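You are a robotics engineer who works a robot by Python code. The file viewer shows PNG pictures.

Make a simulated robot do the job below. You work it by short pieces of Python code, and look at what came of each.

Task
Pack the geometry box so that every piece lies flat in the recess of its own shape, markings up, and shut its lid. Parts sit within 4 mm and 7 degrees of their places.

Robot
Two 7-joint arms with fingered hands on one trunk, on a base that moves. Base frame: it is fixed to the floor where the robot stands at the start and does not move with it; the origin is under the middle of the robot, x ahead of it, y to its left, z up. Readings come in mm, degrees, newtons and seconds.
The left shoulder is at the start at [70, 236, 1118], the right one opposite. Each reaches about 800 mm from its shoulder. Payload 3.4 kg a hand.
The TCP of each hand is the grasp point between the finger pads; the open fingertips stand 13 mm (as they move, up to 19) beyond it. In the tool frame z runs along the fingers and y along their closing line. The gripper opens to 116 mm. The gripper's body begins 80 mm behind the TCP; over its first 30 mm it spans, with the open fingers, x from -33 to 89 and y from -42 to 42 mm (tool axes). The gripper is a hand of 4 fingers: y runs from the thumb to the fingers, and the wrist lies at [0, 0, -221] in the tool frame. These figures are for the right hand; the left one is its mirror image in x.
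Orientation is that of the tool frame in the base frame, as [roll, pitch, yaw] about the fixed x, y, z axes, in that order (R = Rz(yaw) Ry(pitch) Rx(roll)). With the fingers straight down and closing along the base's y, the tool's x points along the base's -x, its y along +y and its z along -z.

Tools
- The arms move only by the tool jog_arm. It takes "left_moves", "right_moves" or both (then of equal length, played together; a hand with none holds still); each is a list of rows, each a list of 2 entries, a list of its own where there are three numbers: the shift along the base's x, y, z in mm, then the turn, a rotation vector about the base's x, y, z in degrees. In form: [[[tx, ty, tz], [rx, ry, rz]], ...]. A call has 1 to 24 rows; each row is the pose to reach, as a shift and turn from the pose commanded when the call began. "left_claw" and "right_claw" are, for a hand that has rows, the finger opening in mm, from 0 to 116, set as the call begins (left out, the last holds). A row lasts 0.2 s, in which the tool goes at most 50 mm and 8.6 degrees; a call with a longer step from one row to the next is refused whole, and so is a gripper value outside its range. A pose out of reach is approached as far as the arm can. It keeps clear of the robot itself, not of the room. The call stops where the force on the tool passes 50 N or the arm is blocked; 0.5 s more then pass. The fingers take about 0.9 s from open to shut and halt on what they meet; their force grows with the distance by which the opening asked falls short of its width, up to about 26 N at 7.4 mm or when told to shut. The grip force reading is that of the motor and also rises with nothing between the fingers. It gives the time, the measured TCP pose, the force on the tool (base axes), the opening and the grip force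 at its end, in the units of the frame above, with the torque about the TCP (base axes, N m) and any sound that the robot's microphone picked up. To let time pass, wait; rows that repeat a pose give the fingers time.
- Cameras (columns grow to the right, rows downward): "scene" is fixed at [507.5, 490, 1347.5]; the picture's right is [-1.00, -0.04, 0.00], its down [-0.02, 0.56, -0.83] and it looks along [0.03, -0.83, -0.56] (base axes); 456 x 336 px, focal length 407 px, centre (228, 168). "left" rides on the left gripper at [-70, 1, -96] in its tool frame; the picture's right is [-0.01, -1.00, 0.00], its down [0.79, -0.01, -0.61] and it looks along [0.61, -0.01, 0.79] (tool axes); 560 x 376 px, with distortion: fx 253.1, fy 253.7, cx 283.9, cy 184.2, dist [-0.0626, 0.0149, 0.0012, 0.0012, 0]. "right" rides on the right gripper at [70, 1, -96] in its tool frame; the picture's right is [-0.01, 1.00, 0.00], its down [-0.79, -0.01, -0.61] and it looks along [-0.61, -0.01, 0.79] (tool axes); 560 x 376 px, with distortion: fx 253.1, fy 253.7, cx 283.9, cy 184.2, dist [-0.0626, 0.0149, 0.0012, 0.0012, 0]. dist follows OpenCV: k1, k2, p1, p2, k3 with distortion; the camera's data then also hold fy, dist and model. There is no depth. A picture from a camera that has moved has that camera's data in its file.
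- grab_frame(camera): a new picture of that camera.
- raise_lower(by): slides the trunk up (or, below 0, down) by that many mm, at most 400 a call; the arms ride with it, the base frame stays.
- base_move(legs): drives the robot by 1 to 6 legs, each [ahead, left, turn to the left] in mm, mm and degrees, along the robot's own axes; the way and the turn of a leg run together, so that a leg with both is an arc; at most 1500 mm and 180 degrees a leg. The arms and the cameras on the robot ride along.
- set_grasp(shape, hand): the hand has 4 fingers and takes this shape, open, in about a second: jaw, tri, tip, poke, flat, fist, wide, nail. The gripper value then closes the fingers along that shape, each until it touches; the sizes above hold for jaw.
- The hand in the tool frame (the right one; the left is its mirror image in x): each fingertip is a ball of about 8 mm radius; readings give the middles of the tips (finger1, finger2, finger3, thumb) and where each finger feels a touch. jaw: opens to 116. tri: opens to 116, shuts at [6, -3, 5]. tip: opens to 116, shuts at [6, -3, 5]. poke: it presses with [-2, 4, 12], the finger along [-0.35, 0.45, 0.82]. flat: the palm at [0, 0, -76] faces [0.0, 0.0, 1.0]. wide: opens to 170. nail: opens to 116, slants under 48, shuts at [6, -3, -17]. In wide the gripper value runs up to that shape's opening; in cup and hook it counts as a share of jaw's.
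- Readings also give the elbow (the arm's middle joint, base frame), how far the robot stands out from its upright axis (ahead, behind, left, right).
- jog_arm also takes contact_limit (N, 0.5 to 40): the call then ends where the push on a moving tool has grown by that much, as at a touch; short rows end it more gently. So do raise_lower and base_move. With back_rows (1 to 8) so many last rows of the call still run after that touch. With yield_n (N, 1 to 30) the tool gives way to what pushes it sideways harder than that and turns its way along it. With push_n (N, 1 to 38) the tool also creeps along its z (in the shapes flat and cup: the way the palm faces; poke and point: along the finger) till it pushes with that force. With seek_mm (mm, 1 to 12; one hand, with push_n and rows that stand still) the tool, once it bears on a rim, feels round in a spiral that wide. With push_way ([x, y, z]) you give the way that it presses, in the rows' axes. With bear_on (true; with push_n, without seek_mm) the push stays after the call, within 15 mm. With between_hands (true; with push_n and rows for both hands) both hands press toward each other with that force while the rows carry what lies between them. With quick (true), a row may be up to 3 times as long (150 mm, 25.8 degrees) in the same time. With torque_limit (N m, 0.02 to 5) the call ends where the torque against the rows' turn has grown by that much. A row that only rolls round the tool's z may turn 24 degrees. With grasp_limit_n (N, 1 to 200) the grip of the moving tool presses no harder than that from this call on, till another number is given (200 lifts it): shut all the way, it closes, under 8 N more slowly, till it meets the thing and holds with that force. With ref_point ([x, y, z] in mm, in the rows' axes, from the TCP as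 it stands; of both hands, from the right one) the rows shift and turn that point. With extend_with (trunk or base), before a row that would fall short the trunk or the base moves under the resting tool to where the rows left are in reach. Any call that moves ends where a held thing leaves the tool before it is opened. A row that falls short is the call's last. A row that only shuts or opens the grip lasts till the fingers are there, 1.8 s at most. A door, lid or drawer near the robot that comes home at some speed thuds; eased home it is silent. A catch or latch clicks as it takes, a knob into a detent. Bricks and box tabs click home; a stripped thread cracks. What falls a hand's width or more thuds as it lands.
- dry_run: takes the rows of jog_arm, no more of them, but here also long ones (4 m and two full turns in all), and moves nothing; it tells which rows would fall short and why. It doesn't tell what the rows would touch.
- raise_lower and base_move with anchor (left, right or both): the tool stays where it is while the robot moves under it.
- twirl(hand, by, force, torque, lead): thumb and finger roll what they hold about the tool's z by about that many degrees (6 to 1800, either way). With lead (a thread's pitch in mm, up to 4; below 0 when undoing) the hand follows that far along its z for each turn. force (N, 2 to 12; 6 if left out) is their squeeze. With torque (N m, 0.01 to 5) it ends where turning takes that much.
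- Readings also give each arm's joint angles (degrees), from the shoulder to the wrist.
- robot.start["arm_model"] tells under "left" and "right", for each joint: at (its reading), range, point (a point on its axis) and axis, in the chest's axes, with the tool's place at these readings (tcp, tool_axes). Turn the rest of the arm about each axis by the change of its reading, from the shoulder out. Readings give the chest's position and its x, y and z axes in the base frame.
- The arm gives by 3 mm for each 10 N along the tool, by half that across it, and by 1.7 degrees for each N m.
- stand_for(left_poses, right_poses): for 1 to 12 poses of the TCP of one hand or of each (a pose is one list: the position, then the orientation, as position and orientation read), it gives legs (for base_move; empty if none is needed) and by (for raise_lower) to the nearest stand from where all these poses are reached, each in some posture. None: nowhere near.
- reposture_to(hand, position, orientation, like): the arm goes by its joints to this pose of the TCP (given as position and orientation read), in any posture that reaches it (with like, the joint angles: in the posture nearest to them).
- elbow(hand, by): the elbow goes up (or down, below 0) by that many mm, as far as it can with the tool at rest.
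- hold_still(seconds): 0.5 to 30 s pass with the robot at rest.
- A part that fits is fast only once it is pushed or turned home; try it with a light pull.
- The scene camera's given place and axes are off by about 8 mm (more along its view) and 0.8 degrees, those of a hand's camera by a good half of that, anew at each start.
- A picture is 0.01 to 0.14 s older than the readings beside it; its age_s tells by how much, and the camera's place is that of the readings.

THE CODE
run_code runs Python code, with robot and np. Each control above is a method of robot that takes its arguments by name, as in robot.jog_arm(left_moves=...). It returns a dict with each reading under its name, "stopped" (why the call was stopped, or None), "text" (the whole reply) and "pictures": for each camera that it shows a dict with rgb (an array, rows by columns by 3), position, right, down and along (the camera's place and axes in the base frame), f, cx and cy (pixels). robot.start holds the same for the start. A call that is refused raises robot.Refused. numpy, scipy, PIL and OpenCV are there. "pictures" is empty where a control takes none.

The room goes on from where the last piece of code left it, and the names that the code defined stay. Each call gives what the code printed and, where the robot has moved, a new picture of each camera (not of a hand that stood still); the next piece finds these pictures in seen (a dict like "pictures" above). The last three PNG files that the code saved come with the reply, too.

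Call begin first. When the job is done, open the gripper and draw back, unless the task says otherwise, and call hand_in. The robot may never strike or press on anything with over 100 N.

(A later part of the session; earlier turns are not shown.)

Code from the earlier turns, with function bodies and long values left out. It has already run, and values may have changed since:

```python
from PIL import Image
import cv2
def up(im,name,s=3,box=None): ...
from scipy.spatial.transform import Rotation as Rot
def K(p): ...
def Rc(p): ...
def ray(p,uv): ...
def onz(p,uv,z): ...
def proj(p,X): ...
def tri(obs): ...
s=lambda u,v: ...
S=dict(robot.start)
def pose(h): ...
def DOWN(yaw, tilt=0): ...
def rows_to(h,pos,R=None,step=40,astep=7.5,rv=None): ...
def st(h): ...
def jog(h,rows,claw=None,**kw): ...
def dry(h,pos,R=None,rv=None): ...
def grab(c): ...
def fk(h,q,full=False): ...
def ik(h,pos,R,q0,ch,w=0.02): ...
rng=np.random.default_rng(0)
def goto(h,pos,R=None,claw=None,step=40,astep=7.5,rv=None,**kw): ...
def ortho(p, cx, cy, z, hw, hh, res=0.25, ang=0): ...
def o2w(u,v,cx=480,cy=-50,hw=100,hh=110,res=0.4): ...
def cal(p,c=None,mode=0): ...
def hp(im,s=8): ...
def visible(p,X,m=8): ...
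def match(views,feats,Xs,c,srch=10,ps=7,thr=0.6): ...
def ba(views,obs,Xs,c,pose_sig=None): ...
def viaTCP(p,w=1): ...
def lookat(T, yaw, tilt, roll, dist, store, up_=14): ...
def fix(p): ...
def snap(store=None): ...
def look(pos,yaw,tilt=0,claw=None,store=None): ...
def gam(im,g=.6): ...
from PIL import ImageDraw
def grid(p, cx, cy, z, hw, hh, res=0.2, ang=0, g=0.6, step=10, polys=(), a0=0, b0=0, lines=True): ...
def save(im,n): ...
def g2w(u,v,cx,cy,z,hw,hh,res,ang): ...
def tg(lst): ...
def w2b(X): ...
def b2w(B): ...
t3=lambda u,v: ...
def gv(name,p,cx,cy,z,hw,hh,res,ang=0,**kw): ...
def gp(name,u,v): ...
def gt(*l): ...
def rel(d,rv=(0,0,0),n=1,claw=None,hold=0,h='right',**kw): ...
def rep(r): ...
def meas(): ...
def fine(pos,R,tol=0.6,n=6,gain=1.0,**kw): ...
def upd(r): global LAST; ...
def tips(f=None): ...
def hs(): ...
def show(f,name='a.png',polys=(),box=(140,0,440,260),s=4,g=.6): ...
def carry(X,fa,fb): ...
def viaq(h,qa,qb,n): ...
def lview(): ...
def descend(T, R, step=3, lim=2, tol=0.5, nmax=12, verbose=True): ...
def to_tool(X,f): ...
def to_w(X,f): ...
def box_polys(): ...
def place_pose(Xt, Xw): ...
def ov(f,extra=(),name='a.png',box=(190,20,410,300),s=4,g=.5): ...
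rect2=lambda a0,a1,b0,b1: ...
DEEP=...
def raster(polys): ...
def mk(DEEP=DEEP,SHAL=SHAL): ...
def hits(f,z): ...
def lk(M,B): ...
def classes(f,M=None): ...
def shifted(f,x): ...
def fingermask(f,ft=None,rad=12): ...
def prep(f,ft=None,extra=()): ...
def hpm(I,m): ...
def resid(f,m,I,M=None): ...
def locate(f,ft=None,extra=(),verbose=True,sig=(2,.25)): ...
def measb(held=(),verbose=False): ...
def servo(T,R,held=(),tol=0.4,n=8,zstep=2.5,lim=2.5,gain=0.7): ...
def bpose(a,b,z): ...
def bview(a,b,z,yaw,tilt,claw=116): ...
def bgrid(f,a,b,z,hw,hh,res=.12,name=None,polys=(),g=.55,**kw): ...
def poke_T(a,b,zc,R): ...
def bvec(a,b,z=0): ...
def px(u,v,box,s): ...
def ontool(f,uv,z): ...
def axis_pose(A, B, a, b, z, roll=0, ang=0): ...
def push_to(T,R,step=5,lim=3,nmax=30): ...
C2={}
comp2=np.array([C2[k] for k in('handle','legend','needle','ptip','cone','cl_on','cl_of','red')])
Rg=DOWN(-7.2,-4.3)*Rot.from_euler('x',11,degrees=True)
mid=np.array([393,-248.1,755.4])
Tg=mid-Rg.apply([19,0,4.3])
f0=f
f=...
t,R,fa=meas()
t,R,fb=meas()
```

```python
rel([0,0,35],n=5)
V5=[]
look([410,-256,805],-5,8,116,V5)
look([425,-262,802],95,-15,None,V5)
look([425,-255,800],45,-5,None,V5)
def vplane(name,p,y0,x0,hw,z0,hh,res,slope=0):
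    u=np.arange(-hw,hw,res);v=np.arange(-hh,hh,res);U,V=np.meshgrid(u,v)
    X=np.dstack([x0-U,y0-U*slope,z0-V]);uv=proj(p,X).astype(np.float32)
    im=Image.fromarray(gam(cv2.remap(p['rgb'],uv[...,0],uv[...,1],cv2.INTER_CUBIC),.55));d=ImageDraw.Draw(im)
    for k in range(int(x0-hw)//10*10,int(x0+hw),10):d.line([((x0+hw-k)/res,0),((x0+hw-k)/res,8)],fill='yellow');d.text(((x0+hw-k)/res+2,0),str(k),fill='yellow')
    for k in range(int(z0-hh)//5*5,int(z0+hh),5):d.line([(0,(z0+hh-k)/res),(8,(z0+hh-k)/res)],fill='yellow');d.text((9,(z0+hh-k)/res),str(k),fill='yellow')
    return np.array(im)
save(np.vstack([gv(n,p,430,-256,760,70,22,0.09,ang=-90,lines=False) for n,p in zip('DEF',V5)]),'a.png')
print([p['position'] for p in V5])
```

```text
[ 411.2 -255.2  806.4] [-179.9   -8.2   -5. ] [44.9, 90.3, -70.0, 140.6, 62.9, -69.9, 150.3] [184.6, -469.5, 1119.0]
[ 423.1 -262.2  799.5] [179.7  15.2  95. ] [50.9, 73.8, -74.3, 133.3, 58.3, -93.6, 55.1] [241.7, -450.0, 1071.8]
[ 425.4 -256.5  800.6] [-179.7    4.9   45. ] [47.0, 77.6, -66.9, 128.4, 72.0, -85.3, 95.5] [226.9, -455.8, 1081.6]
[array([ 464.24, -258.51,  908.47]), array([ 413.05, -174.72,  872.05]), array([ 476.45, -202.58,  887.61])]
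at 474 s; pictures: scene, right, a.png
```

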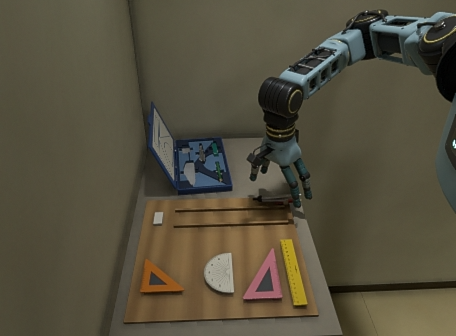

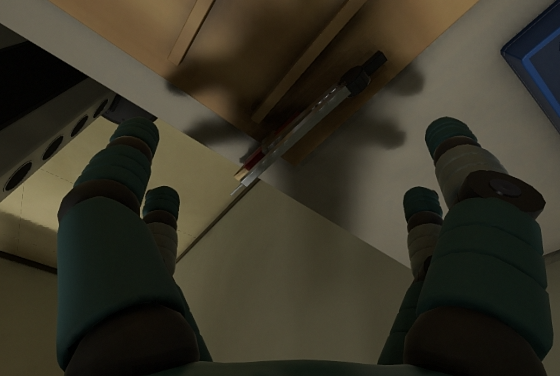

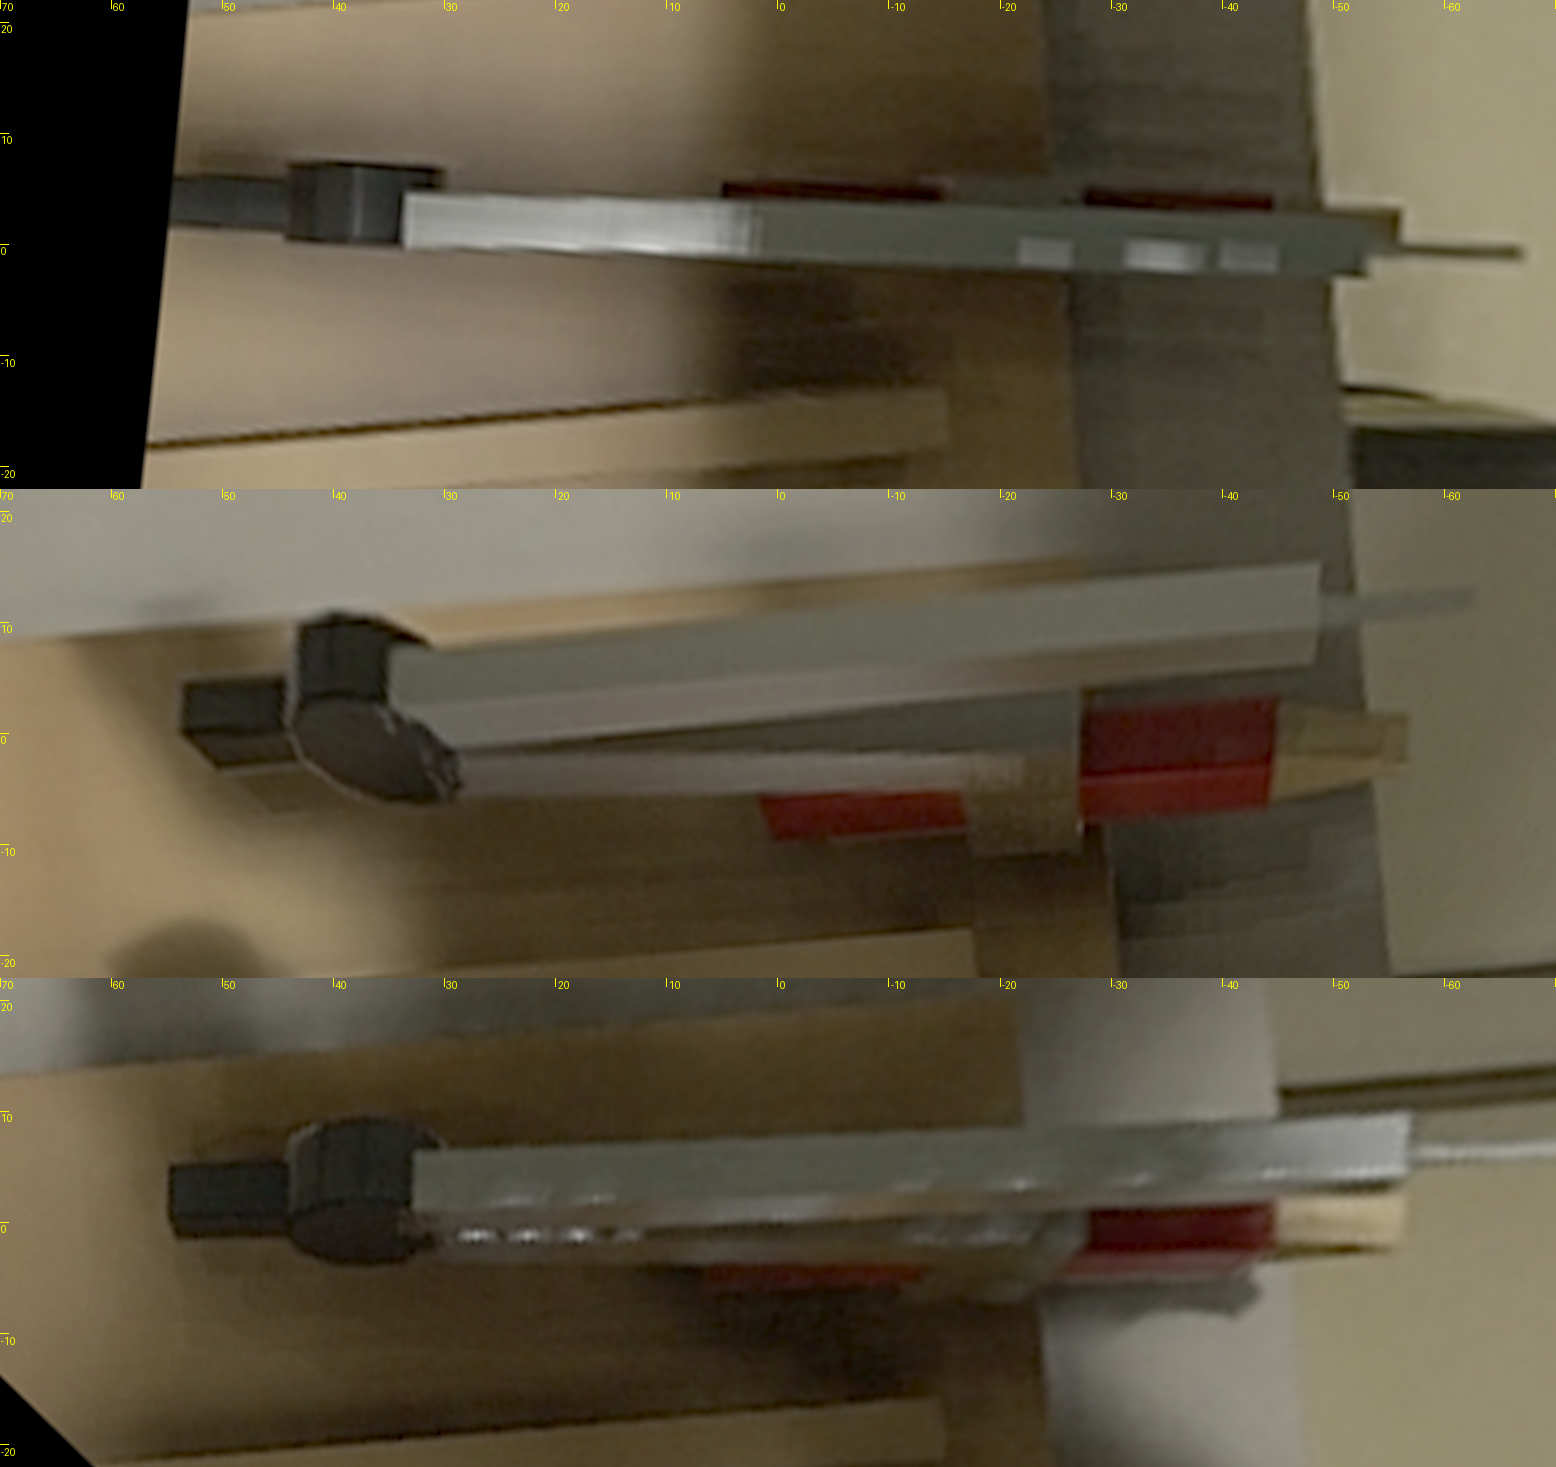

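```python
o1,o2=489,978
print('leg start top',gt(('D',404,222),('E',392,677-o1),('F',413,1181-o2)))
print('leg end top',gt(('D',1368,243),('E',1320,597-o1),('F',1412,1144-o2)))
print('handle end top',gt(('E',182,703-o1),('F',169,1189-o2)))
print('ptip',gt(('D',1401,238),('E',1409,736-o1),('F',1406,1218-o2)))
print('red rear',gt(('E',759,795-o1),('F',700,1268-o2)))
save(np.vstack([vplane('x',V5[1],-254.3,428,66,758,18,0.09,slope=-.02)]),'a.png')
```

```text
leg start top (array([ 463.3, -258.2,  763.6]), 0.7)
leg end top (array([ 385.2, -256.2,  774.6]), 0.5)
handle end top (array([ 484.8, -260. ,  758.1]), 0.3)
ptip (array([ 372.9, -256.6,  759. ]), 0.4)
red rear (array([ 433.6, -256.3,  750.3]), 1.2)
at 474 s; pictures: a.png
```

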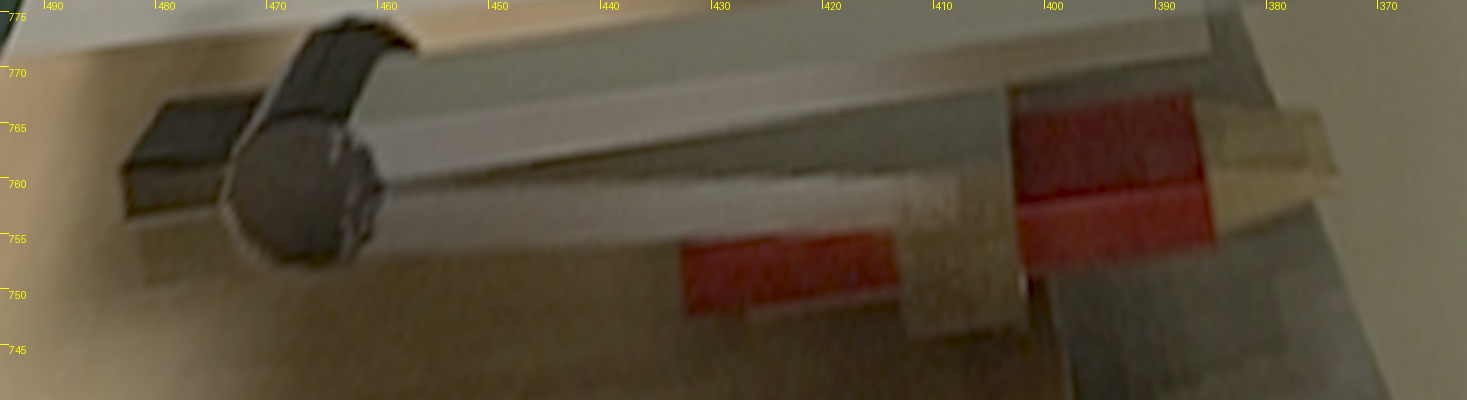

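```python
p1=np.array([465.3,-259.5,759.7]);p2=np.array([427.8,-257.3,766.2])
Rg=DOWN(-3.2,-9.8);Tg=(p1+p2)/2-Rg.apply([0,0,4.2])
goto('right',Tg+[0,0,45],Rg,16)
goto('right',Tg+[0,0,20],Rg,step=6)
f=fine(Tg+[0,0,20],Rg,gain=.8)
leg=np.array([[463.3,-255.7,763.6],[385.2,-253.7,774.6],[385.2,-258.7,774.6],[463.3,-260.7,763.6]])
f=descend(Tg+[0,0,.3],Rg,lim=2.5);print(tips(f));hs()
show(f,'a.png',polys=[(leg,'yellow')]+[([t],'red') for t in tips(f)],box=(210,50,380,300),s=4);
```

```text
fine 4 err [ 0.38  0.47 -0.57] [ 0.27 -0.18  0.17] F [0.5, 0.2, 0.1] 
descend 8 err [ 0.07 -0.76 -0.92] None [0.7, -0.4, -0.9] None
[[ 464.48 -276.18  758.27]
 [ 426.68 -273.98  765.24]
 [ 428.37 -242.22  764.22]
 [ 466.23 -244.13  758.67]]
w 16.0 gf 0.0 F [0.7, -0.4, -0.9] tips [[19.2, 16.0, 5.0], [-19.3, 15.9, 4.6], [-19.2, -15.9, 5.6], [19.1, -16.1, 4.6]] touch None None
at 487 s; pictures: scene, right, a.png
```

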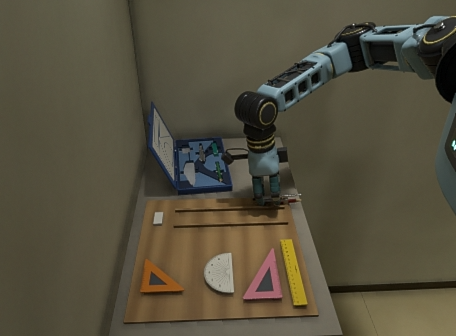

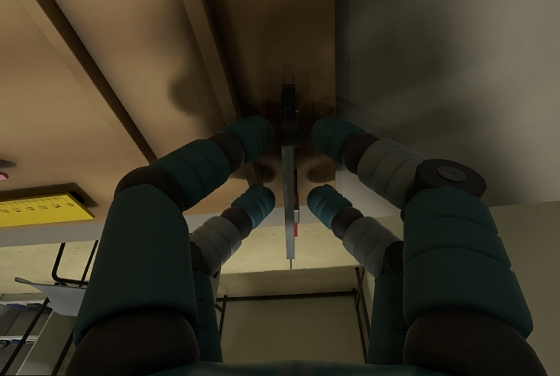

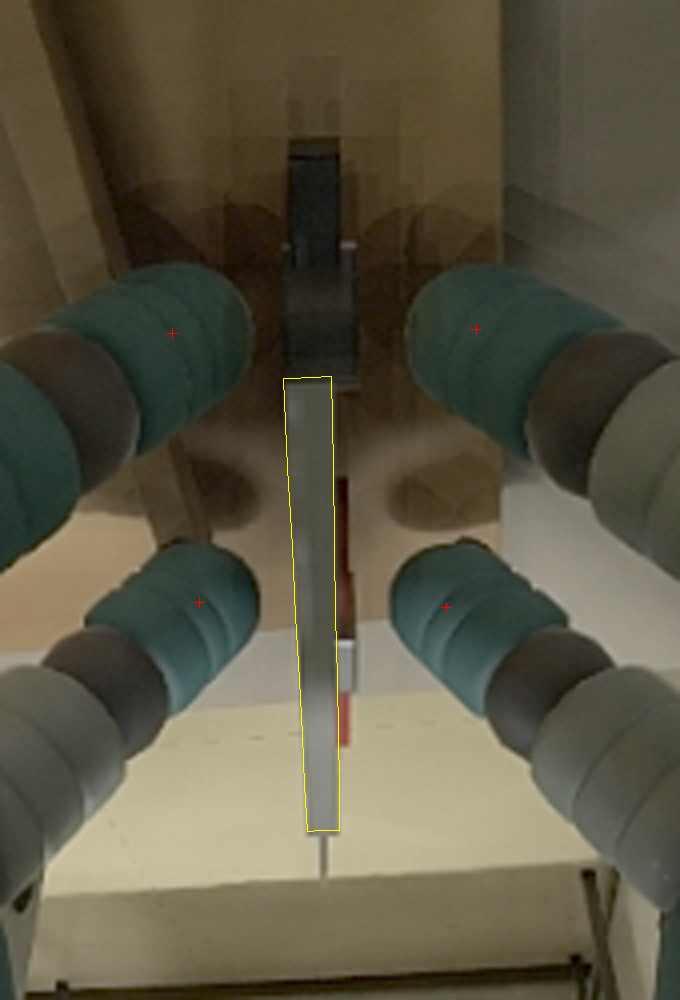

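```python
rel([0,1,0.4],hold=1)
rel([0,0,0],claw=1,hold=4,grasp_limit_n=6);hs()
t,R,f1=meas();print(tips(f1))
rel([0,0,12],n=5);hs()
upd(robot.hold_still(seconds=1.5));hs()
t,R,f=meas()
bx=(230,60,360,290)
save(np.hstack([show(f1,None,polys=[(leg,'yellow')],box=bx,s=4,g=.5),show(f,None,polys=[(carry(leg,f1,f),'yellow')],box=bx,s=4,g=.5)]),'a.png')
```

```text
w 3.2 gf 6.3 F [-0.8, -0.4, -0.7] tips [[19.0, 8.6, 5.3], [-19.2, 8.4, 3.2], [-19.7, -8.7, 4.2], [19.2, -10.0, 4.3]] touch [[18.8, 4.5, 4.1], [-18.6, 1.5, 3.1], [-17.4, -3.3, 2.4], [18.5, -4.2, 5.2]] None
[[ 464.47 -268.42  757.18]
 [ 427.26 -266.15  765.79]
 [ 427.54 -249.04  764.87]
 [ 465.86 -249.86  758.12]]
w 3.2 gf 6.1 F [0.4, 0.1, -0.5] tips [[19.0, 8.6, 5.3], [-19.2, 8.4, 3.2], [-19.7, -8.7, 4.2], [19.2, -10.0, 4.3]] touch [[18.4, 3.8, 4.1], [-18.9, 3.1, 2.6], [-18.4, -3.2, 3.1], [18.8, -4.4, 5.0]] None
w 3.2 gf 6.1 F [0.1, -0.2, 0.8] tips [[19.0, 8.6, 5.3], [-19.2, 8.4, 3.2], [-19.7, -8.7, 4.2], [19.2, -10.0, 4.3]] touch [[18.4, 4.1, 3.6], [-19.7, 1.8, 2.5], [-17.9, -2.7, 3.2], [18.9, -3.8, 5.7]] None
at 492 s; pictures: scene, right, a.png
```

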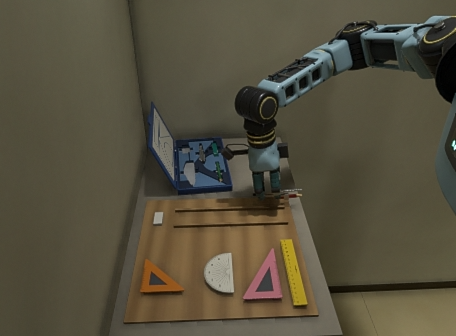

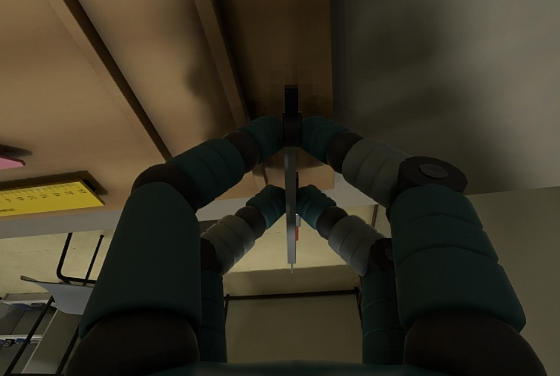

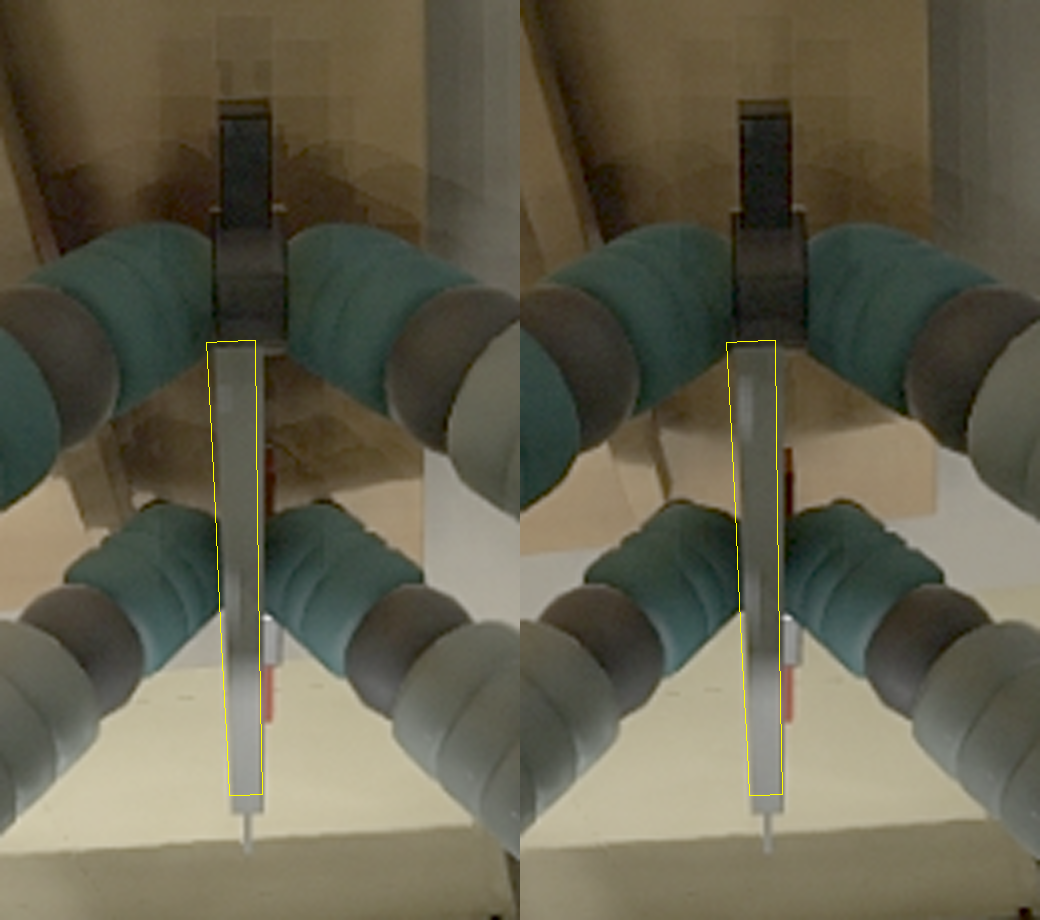

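```python
c36=np.array([449,-255.8,752.7]);c88=np.array([397,-254.8,751.5]);ct=to_tool([c36,c88],f1);print(ct)
ay=np.array([np.cos(np.radians(94)),np.sin(np.radians(94)),0])
Rp=Rot.from_rotvec(-30*ay,degrees=True)*DOWN(94-1.5,-9.8-1.2)
Tp=np.array([520,-205,754.5])-Rp.apply(ct.mean(0));print(Tp,Tp+Rp.apply(ct),Tp+Rp.apply(S['right_fingertips']))
rel([0,0,20],n=3)
goto('right',[480,-215,805],DOWN(92,-10),step=20,astep=4);hs()
dry('right',Tp+[0,0,15],Rp)
goto('right',Tp+[0,0,15],Rp,step=15,astep=3);hs();print(S['right_joint angles'])
f=fine(Tp+[0,0,10],Rp,tol=1,gain=.8)
f=descend(Tp+[0,0,1.5],Rp,lim=2.5);print(tips(f),to_w(ct,f));hs()
show(f,'a.png',box=(160,30,420,300),s=3.5);
```

```text
[[  3.86  -3.15  12.47]
 [-47.14  -1.27  22.54]]
[ 514.24 -180.83  767.23] [[ 517.92 -179.07  754.44]
 [ 522.08 -230.93  754.56]] [[ 525.26 -162.61  764.12]
 [ 522.17 -199.99  771.63]
 [ 507.84 -201.23  762.3 ]
 [ 508.67 -162.89  755.64]]
w 2.6 gf 6.1 F [-0.5, -0.2, -0.8] tips [[19.0, 8.6, 5.3], [-18.9, 7.8, 4.7], [-19.4, -8.4, 3.6], [19.2, -10.0, 4.3]] touch [[17.8, 4.7, 3.5], [-19.7, 1.9, 3.2], [-18.0, -2.9, 3.4], [18.9, -3.6, 5.7]] None
every row is in reach
right fingertips at the last pose, as now bent (base frame): [[525.0, -164.0, 780.0], [522.0, -202.0, 785.0], [508.0, -202.0, 778.0], [508.0, -165.0, 771.0]]
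w 2.6 gf 6.1 F [-0.9, 0.0, -0.2] tips [[19.0, 8.6, 5.3], [-18.9, 7.8, 4.7], [-19.4, -8.4, 3.6], [19.2, -10.0, 4.3]] touch [[17.9, 4.0, 4.1], [-19.0, 1.6, 3.0], [-17.5, -3.2, 2.4], [20.0, -3.8, 5.1]] None
[49.2, 61.5, -81.8, 130.8, 25.1, -81.6, 75.3]
fine 2 err [-0.   -0.76  0.05] [-0.21 -0.02 -0.23] F [-0.7, 0.5, -0.5] [[17.8, 4.3, 3.8], [-18.8, 1.6, 3.7], [-18.0, -2.0, 3.9], [18.7, -4.2, 4.8]]
descend 3 err [ 0.82  0.49 -0.07] None [0.0, -0.1, -0.5] [[18.6, 4.2, 4.1], [-18.3, 1.8, 3.1], [-17.3, -2.7, 3.7], [19.7, -4.5, 4.1]]
[[ 527.07 -162.7   766.37]
 [ 523.14 -199.49  771.53]
 [ 509.4  -200.48  763.77]
 [ 510.45 -162.12  757.9 ]] [[ 518.78 -178.65  755.88]
 [ 522.7  -230.52  756.21]]
w 2.6 gf 5.6 F [0.0, -0.1, -0.5] tips [[18.4, 9.8, 5.1], [-18.9, 7.8, 4.7], [-19.4, -8.0, 4.6], [19.4, -8.8, 3.9]] touch [[18.6, 4.2, 4.1], [-18.3, 1.8, 3.1], [-17.3, -2.7, 3.7], [19.7, -4.5, 4.1]] None
at 505 s; pictures: scene, right, a.png
```

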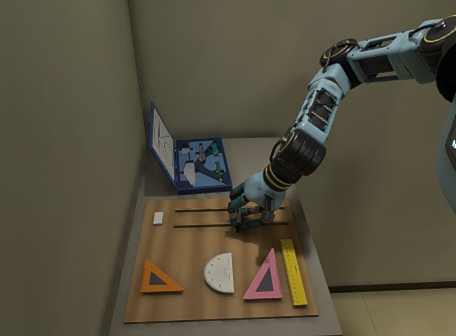

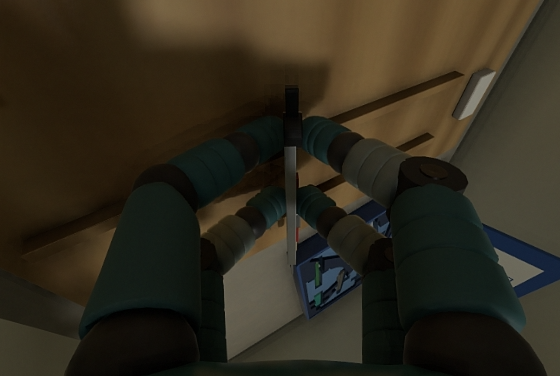

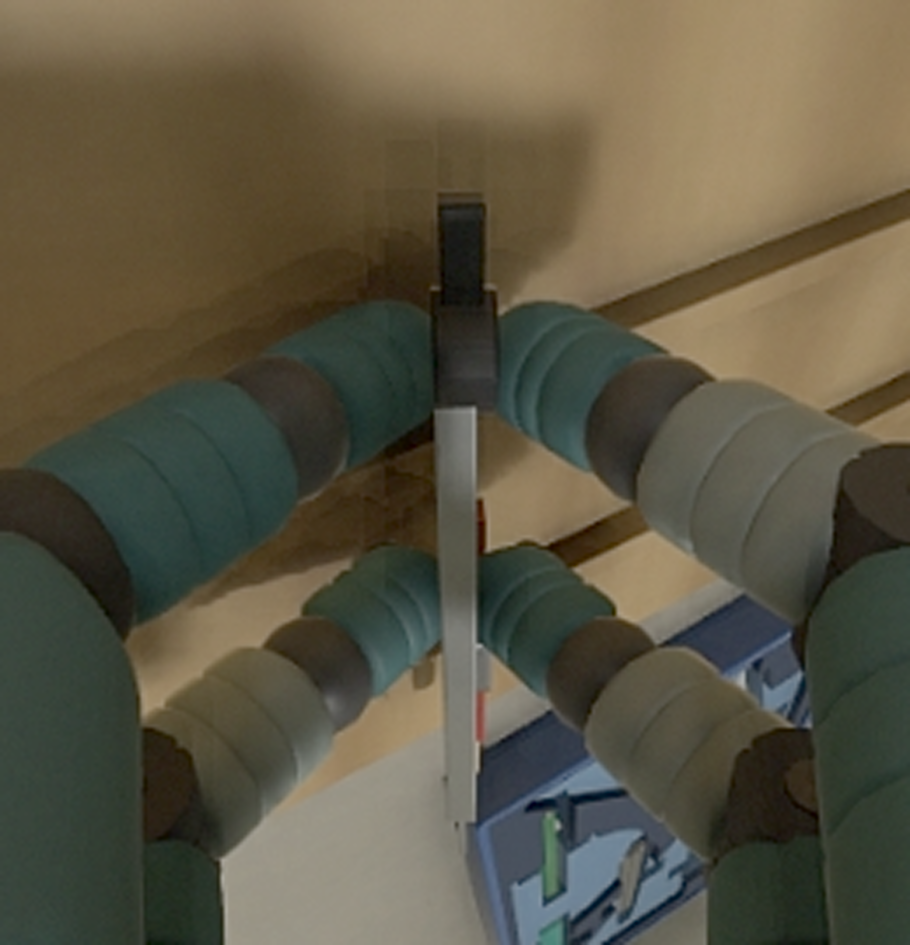

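```python
rel([0,0,0],claw=11,hold=2);hs()
t,R,fa=meas()
rel([-20,-1.4,2],n=10,contact_limit=3);hs()
t,R,fb=meas()
save(np.hstack([show(x,None,box=(200,50,400,290),s=3.5) for x in(fa,fb)]),'a.png')
```

```text
w 11.5 gf 0.1 F [-0.2, 0.6, -0.1] tips [[18.7, 13.8, 5.1], [-19.5, 12.9, 5.1], [-18.9, -13.3, 5.9], [19.9, -12.9, 3.3]] touch None None
w 11.6 gf 0.0 F [-0.2, -1.0, 0.4] tips [[18.7, 13.8, 5.1], [-19.5, 12.9, 5.1], [-18.9, -13.3, 5.9], [19.9, -12.9, 3.3]] touch None None
at 509 s; pictures: scene, right, a.png
```

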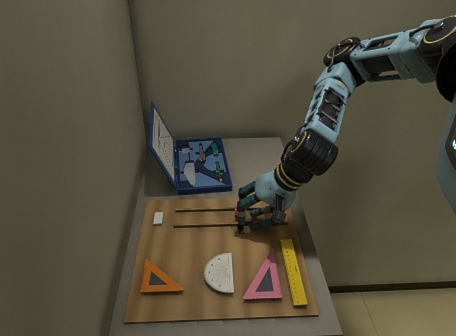

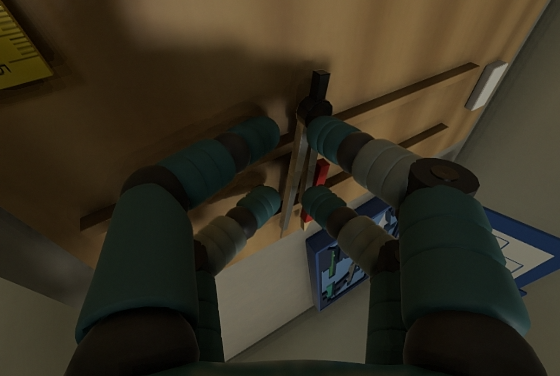

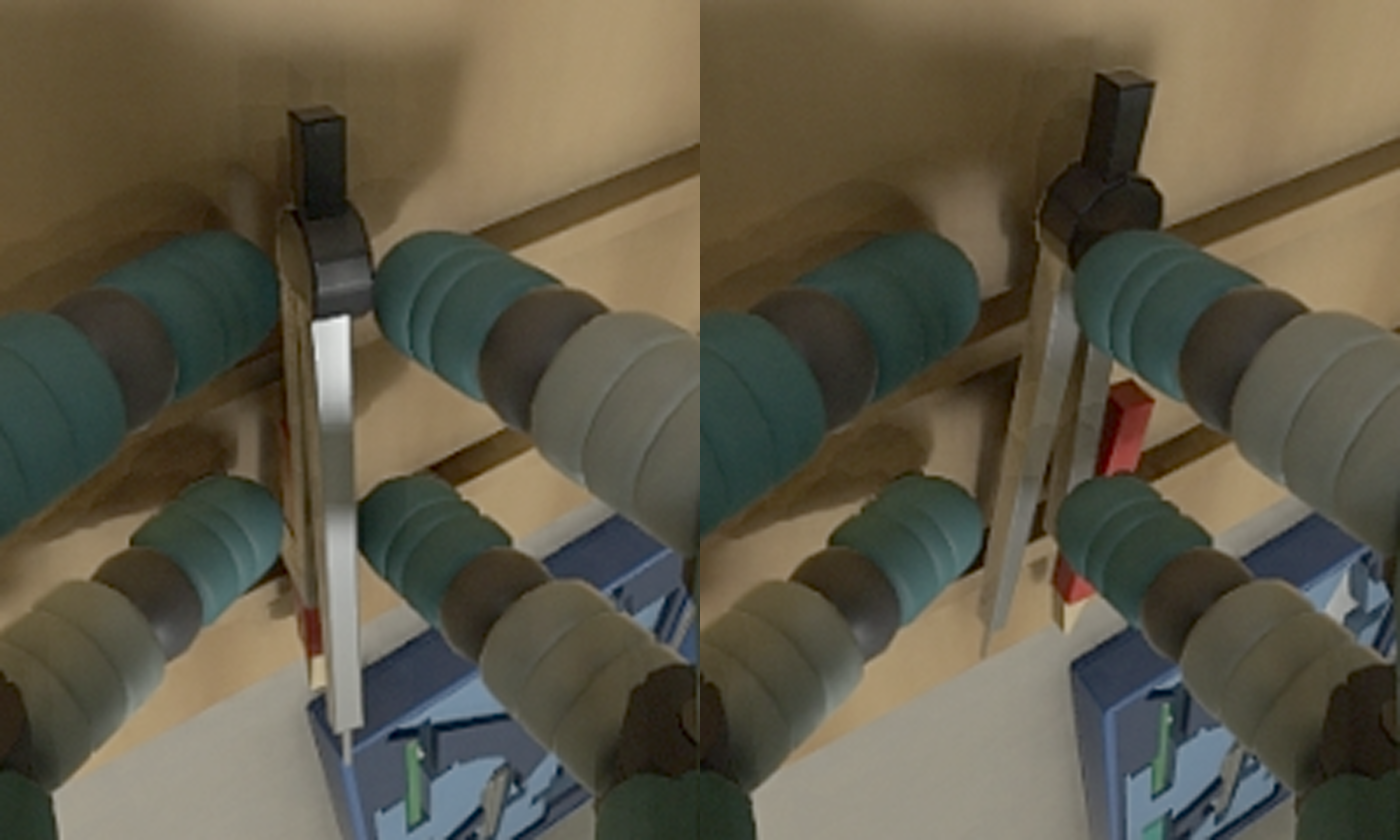

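```python
rel([-5,0,6],n=3);rel([-3,0,35],n=4)
V5=[]
look([510,-215,805],94,8,116,V5)
look([525,-200,797],184,-8,None,V5)
look([535,-200,800],184,12,None,V5)
save(np.vstack([gv(n,p,508,-200,758,68,22,0.09,lines=False) for n,p in zip('DEF',V5)]),'a.png')
```

```text
[ 510.2 -216.4  802.5] [-180.   -8.   94.] [57.2, 66.9, -71.4, 112.0, 80.2, -78.5, 39.0] [273.8, -437.0, 1062.1]
[ 523.9 -199.6  797.8] [ 180.     7.8 -175.9] [61.3, 63.4, -78.4, 116.7, 66.2, -77.8, -39.9] [291.3, -428.1, 1062.1]
[ 535.  -200.2  799.3] [-179.9  -12.  -176. ] [66.5, 49.7, -79.1, 94.1, 81.9, -93.2, -50.4] [344.3, -385.7, 1056.6]
at 518 s; pictures: scene, right, a.png
```

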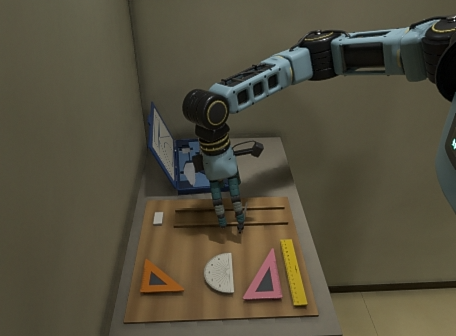

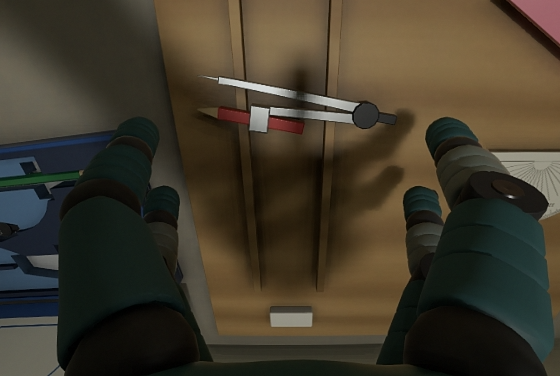

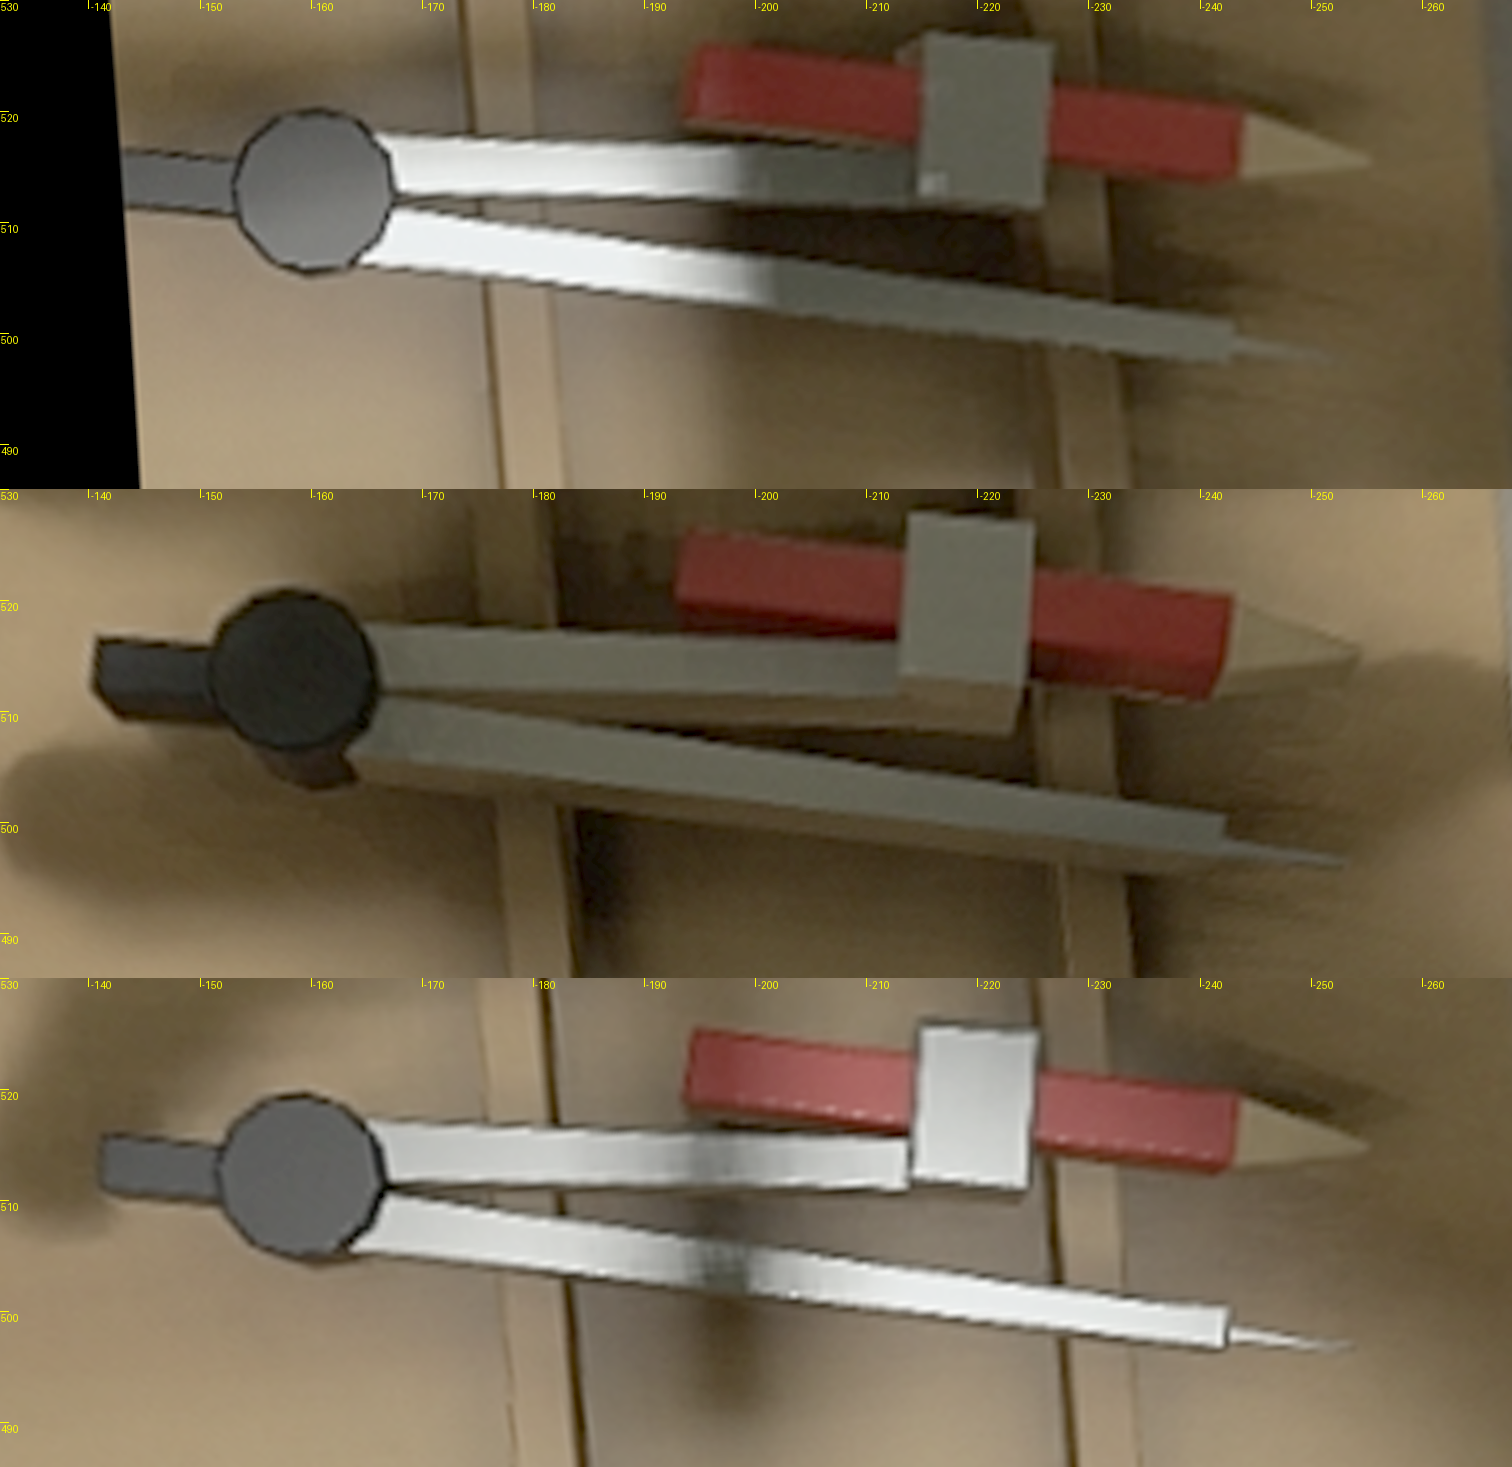

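```python
hc=np.array([512.6,-159.3]);an=np.radians(np.arange(0,360,30))
out=np.array([[516,-141],[510.9,-140.8],[505.4,-159.3],[496.8,-242.2],[496.8,-253.8],[514.8,-255],[519.4,-243.5],[525,-225.2],[526,-214.8],[525.4,-194.5],[519.8,-158.5]])
zs=np.array([758.3,758.3,760.3,758.3,756,759.3,759.3,760.8,760.8,759.3,760.3]);comp3=np.c_[out,zs]
from scipy.optimize import minimize
def sdist(poly,pts): return np.array([cv2.pointPolygonTest(poly.astype(np.float32),(float(a),float(b)),True) for a,b in pts])
def fitin(pts,poly,th0):
    c0=pts.mean(0)
    def tr(x): a=np.radians(x[2]);return (pts-c0)@np.array([[np.cos(a),np.sin(a)],[-np.sin(a),np.cos(a)]])+x[:2]
    best=None
    for k in range(4):
        s_=minimize(lambda x:np.log(np.exp(-3*np.clip(sdist(poly,tr(x)),-20,20)).sum()),np.r_[poly.mean(0)+rng.normal(0,2,2),th0],method='Nelder-Mead',options=dict(xatol=.01,fatol=1e-4,initial_simplex=None))
        if best is None or s_.fun<best.fun:best=s_
    print('fit',best.x,sdist(poly,tr(best.x)));return tr(best.x)
comp_b=fitin(out,DEEP['compass'],5);print(comp_b)
Rg=DOWN(88.5,0);Tg=np.array([513,-180.4,756.2+4.3])
goto('right',Tg+[0,0,35],Rg,32)
goto('right',Tg+[0,0,13],Rg,step=6)
f=fine(Tg+[0,0,13],Rg,gain=.8)
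f=descend(Tg+[0,0,.4],Rg,lim=2.5,step=2.5);print(tips(f));hs()
show(f,'a.png',polys=[(comp3,'yellow')]+[([t],'red') for t in tips(f)],box=(190,50,400,300),s=4);
```

```text
fit [38.11 37.22  4.74] [0.74 0.44 0.98 0.67 0.55 0.57 0.9  1.2  1.43 0.37 0.63]
[[ 34.8   98.76]
 [ 29.7   98.53]
 [ 25.75  79.64]
 [ 24.04  -3.68]
 [ 25.   -15.25]
 [ 43.04 -14.95]
 [ 46.67  -3.11]
 [ 50.74  15.59]
 [ 50.87  26.04]
 [ 48.6   46.22]
 [ 40.04  81.63]]
fine 2 err [ 0.01 -0.27  0.11] [-0.18 -0.05 -0.25] F [0.4, -0.4, -0.3] 
descend 5 err [ 0.29 -0.36 -0.16] None [0.7, -0.1, 0.0] None
[[ 537.65 -162.14  755.44]
 [ 536.57 -200.23  755.1 ]
 [ 489.18 -198.88  755.64]
 [ 489.78 -160.38  755.58]]
w 32.1 gf 0.0 F [0.7, -0.1, 0.0] tips [[19.3, 23.8, 5.4], [-18.8, 23.8, 5.7], [-18.8, -23.6, 5.0], [19.7, -24.1, 5.1]] touch None None
at 529 s; pictures: scene, right, left, a.png
```

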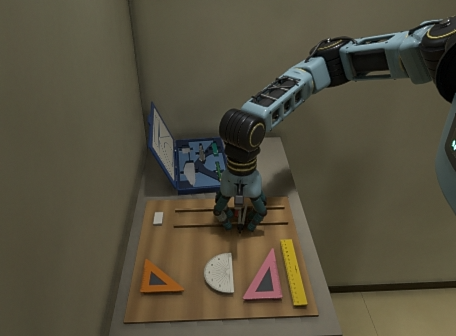

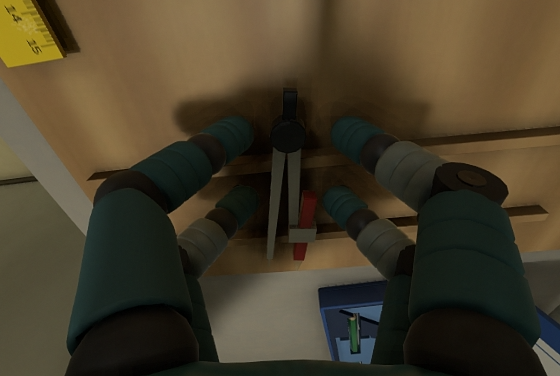

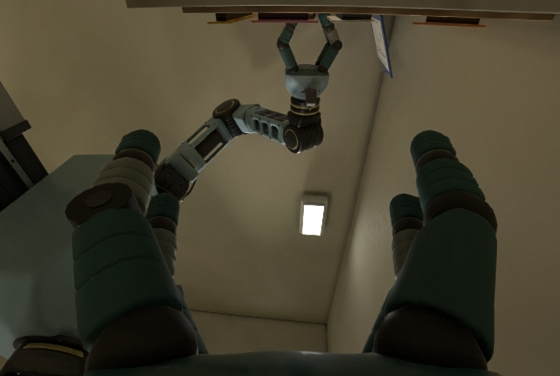

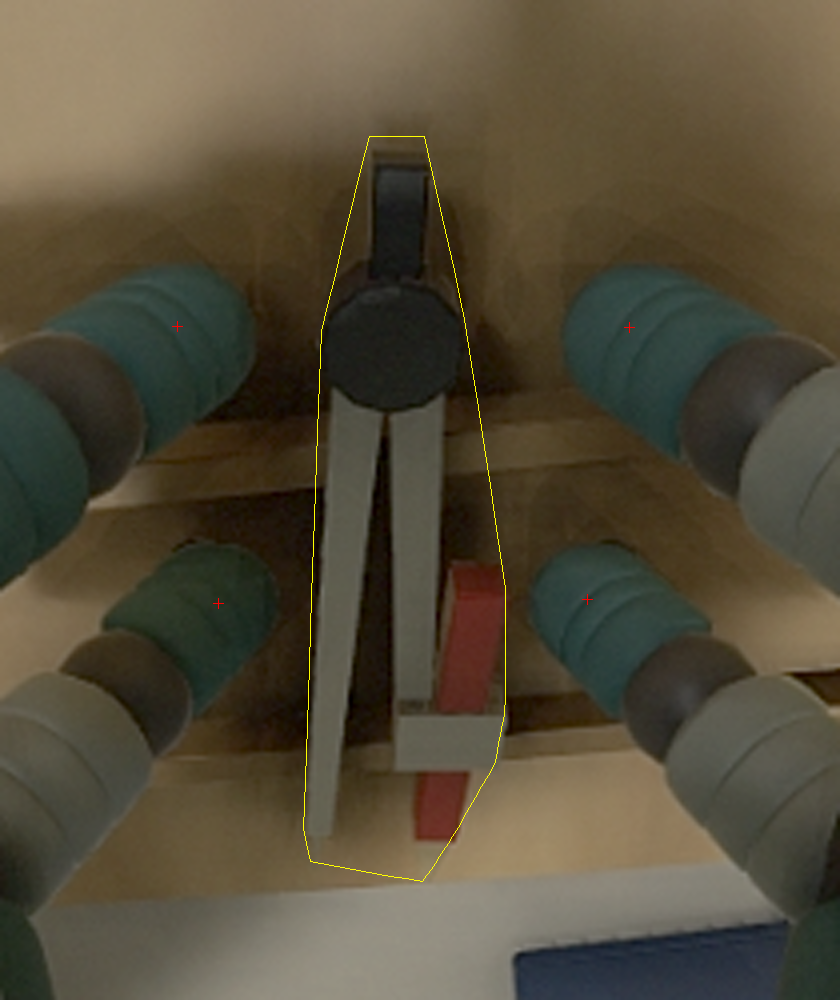

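```python
rel([-.4,-1.6,0.3],hold=1)
rel([0,0,0],claw=10,hold=4,grasp_limit_n=7);hs()
t,R,f1=meas();print(tips(f1))
rel([0,0,10],n=4);hs()
upd(robot.hold_still(seconds=1.5));hs()
t,R,f=meas()
bx=(230,70,350,280)
save(np.hstack([show(f1,None,polys=[(comp3,'yellow')],box=bx,s=6,g=.45),show(f,None,box=bx,s=6,g=.45)]),'a.png')
print(to_tool(comp3,f1))
```

```text
w 17.6 gf 7.1 F [0.2, -0.2, 0.0] tips [[19.2, 11.4, 3.4], [-18.6, 18.0, 4.3], [-18.8, -15.4, 4.4], [19.0, -13.9, 3.3]] touch [[20.5, 5.7, 3.2], [-17.7, 11.7, 3.7], [-19.4, -10.6, 4.5], [20.2, -6.5, 2.9]] None
[[ 525.37 -164.62  757.48]
 [ 530.93 -202.59  756.6 ]
 [ 497.53 -201.87  756.44]
 [ 500.07 -164.12  757.54]]
w 17.6 gf 6.5 F [-1.5, -0.7, 0.0] tips [[19.2, 11.4, 3.4], [-18.6, 18.0, 4.3], [-18.8, -15.4, 4.4], [19.0, -13.9, 3.3]] touch [[20.7, 5.9, 3.1], [-18.2, 12.0, 4.3], [-19.0, -10.6, 4.7], [19.7, -7.0, 3.1]] None
w 17.6 gf 7.5 F [0.1, -0.5, -0.3] tips [[19.2, 11.4, 3.4], [-18.6, 18.0, 4.3], [-18.8, -15.4, 4.4], [19.0, -13.9, 3.3]] touch [[21.6, 6.3, 3.1], [-18.7, 12.0, 4.5], [-19.5, -11.1, 6.0], [20.5, -6.3, 2.9]] None
[[ 42.55   1.39   2.57]
 [ 42.61  -3.71   2.56]
 [ 23.97  -8.7    0.55]
 [-59.14 -15.02   2.54]
 [-70.73 -14.71   4.84]
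 [-71.44   3.32   1.57]
 [-59.81   7.61   1.58]
 [-41.37  12.7    0.09]
 [-30.94  13.42   0.09]
 [-10.67  12.26   1.59]
 [ 25.16   5.67   0.57]]
at 534 s; pictures: scene, right, a.png
```

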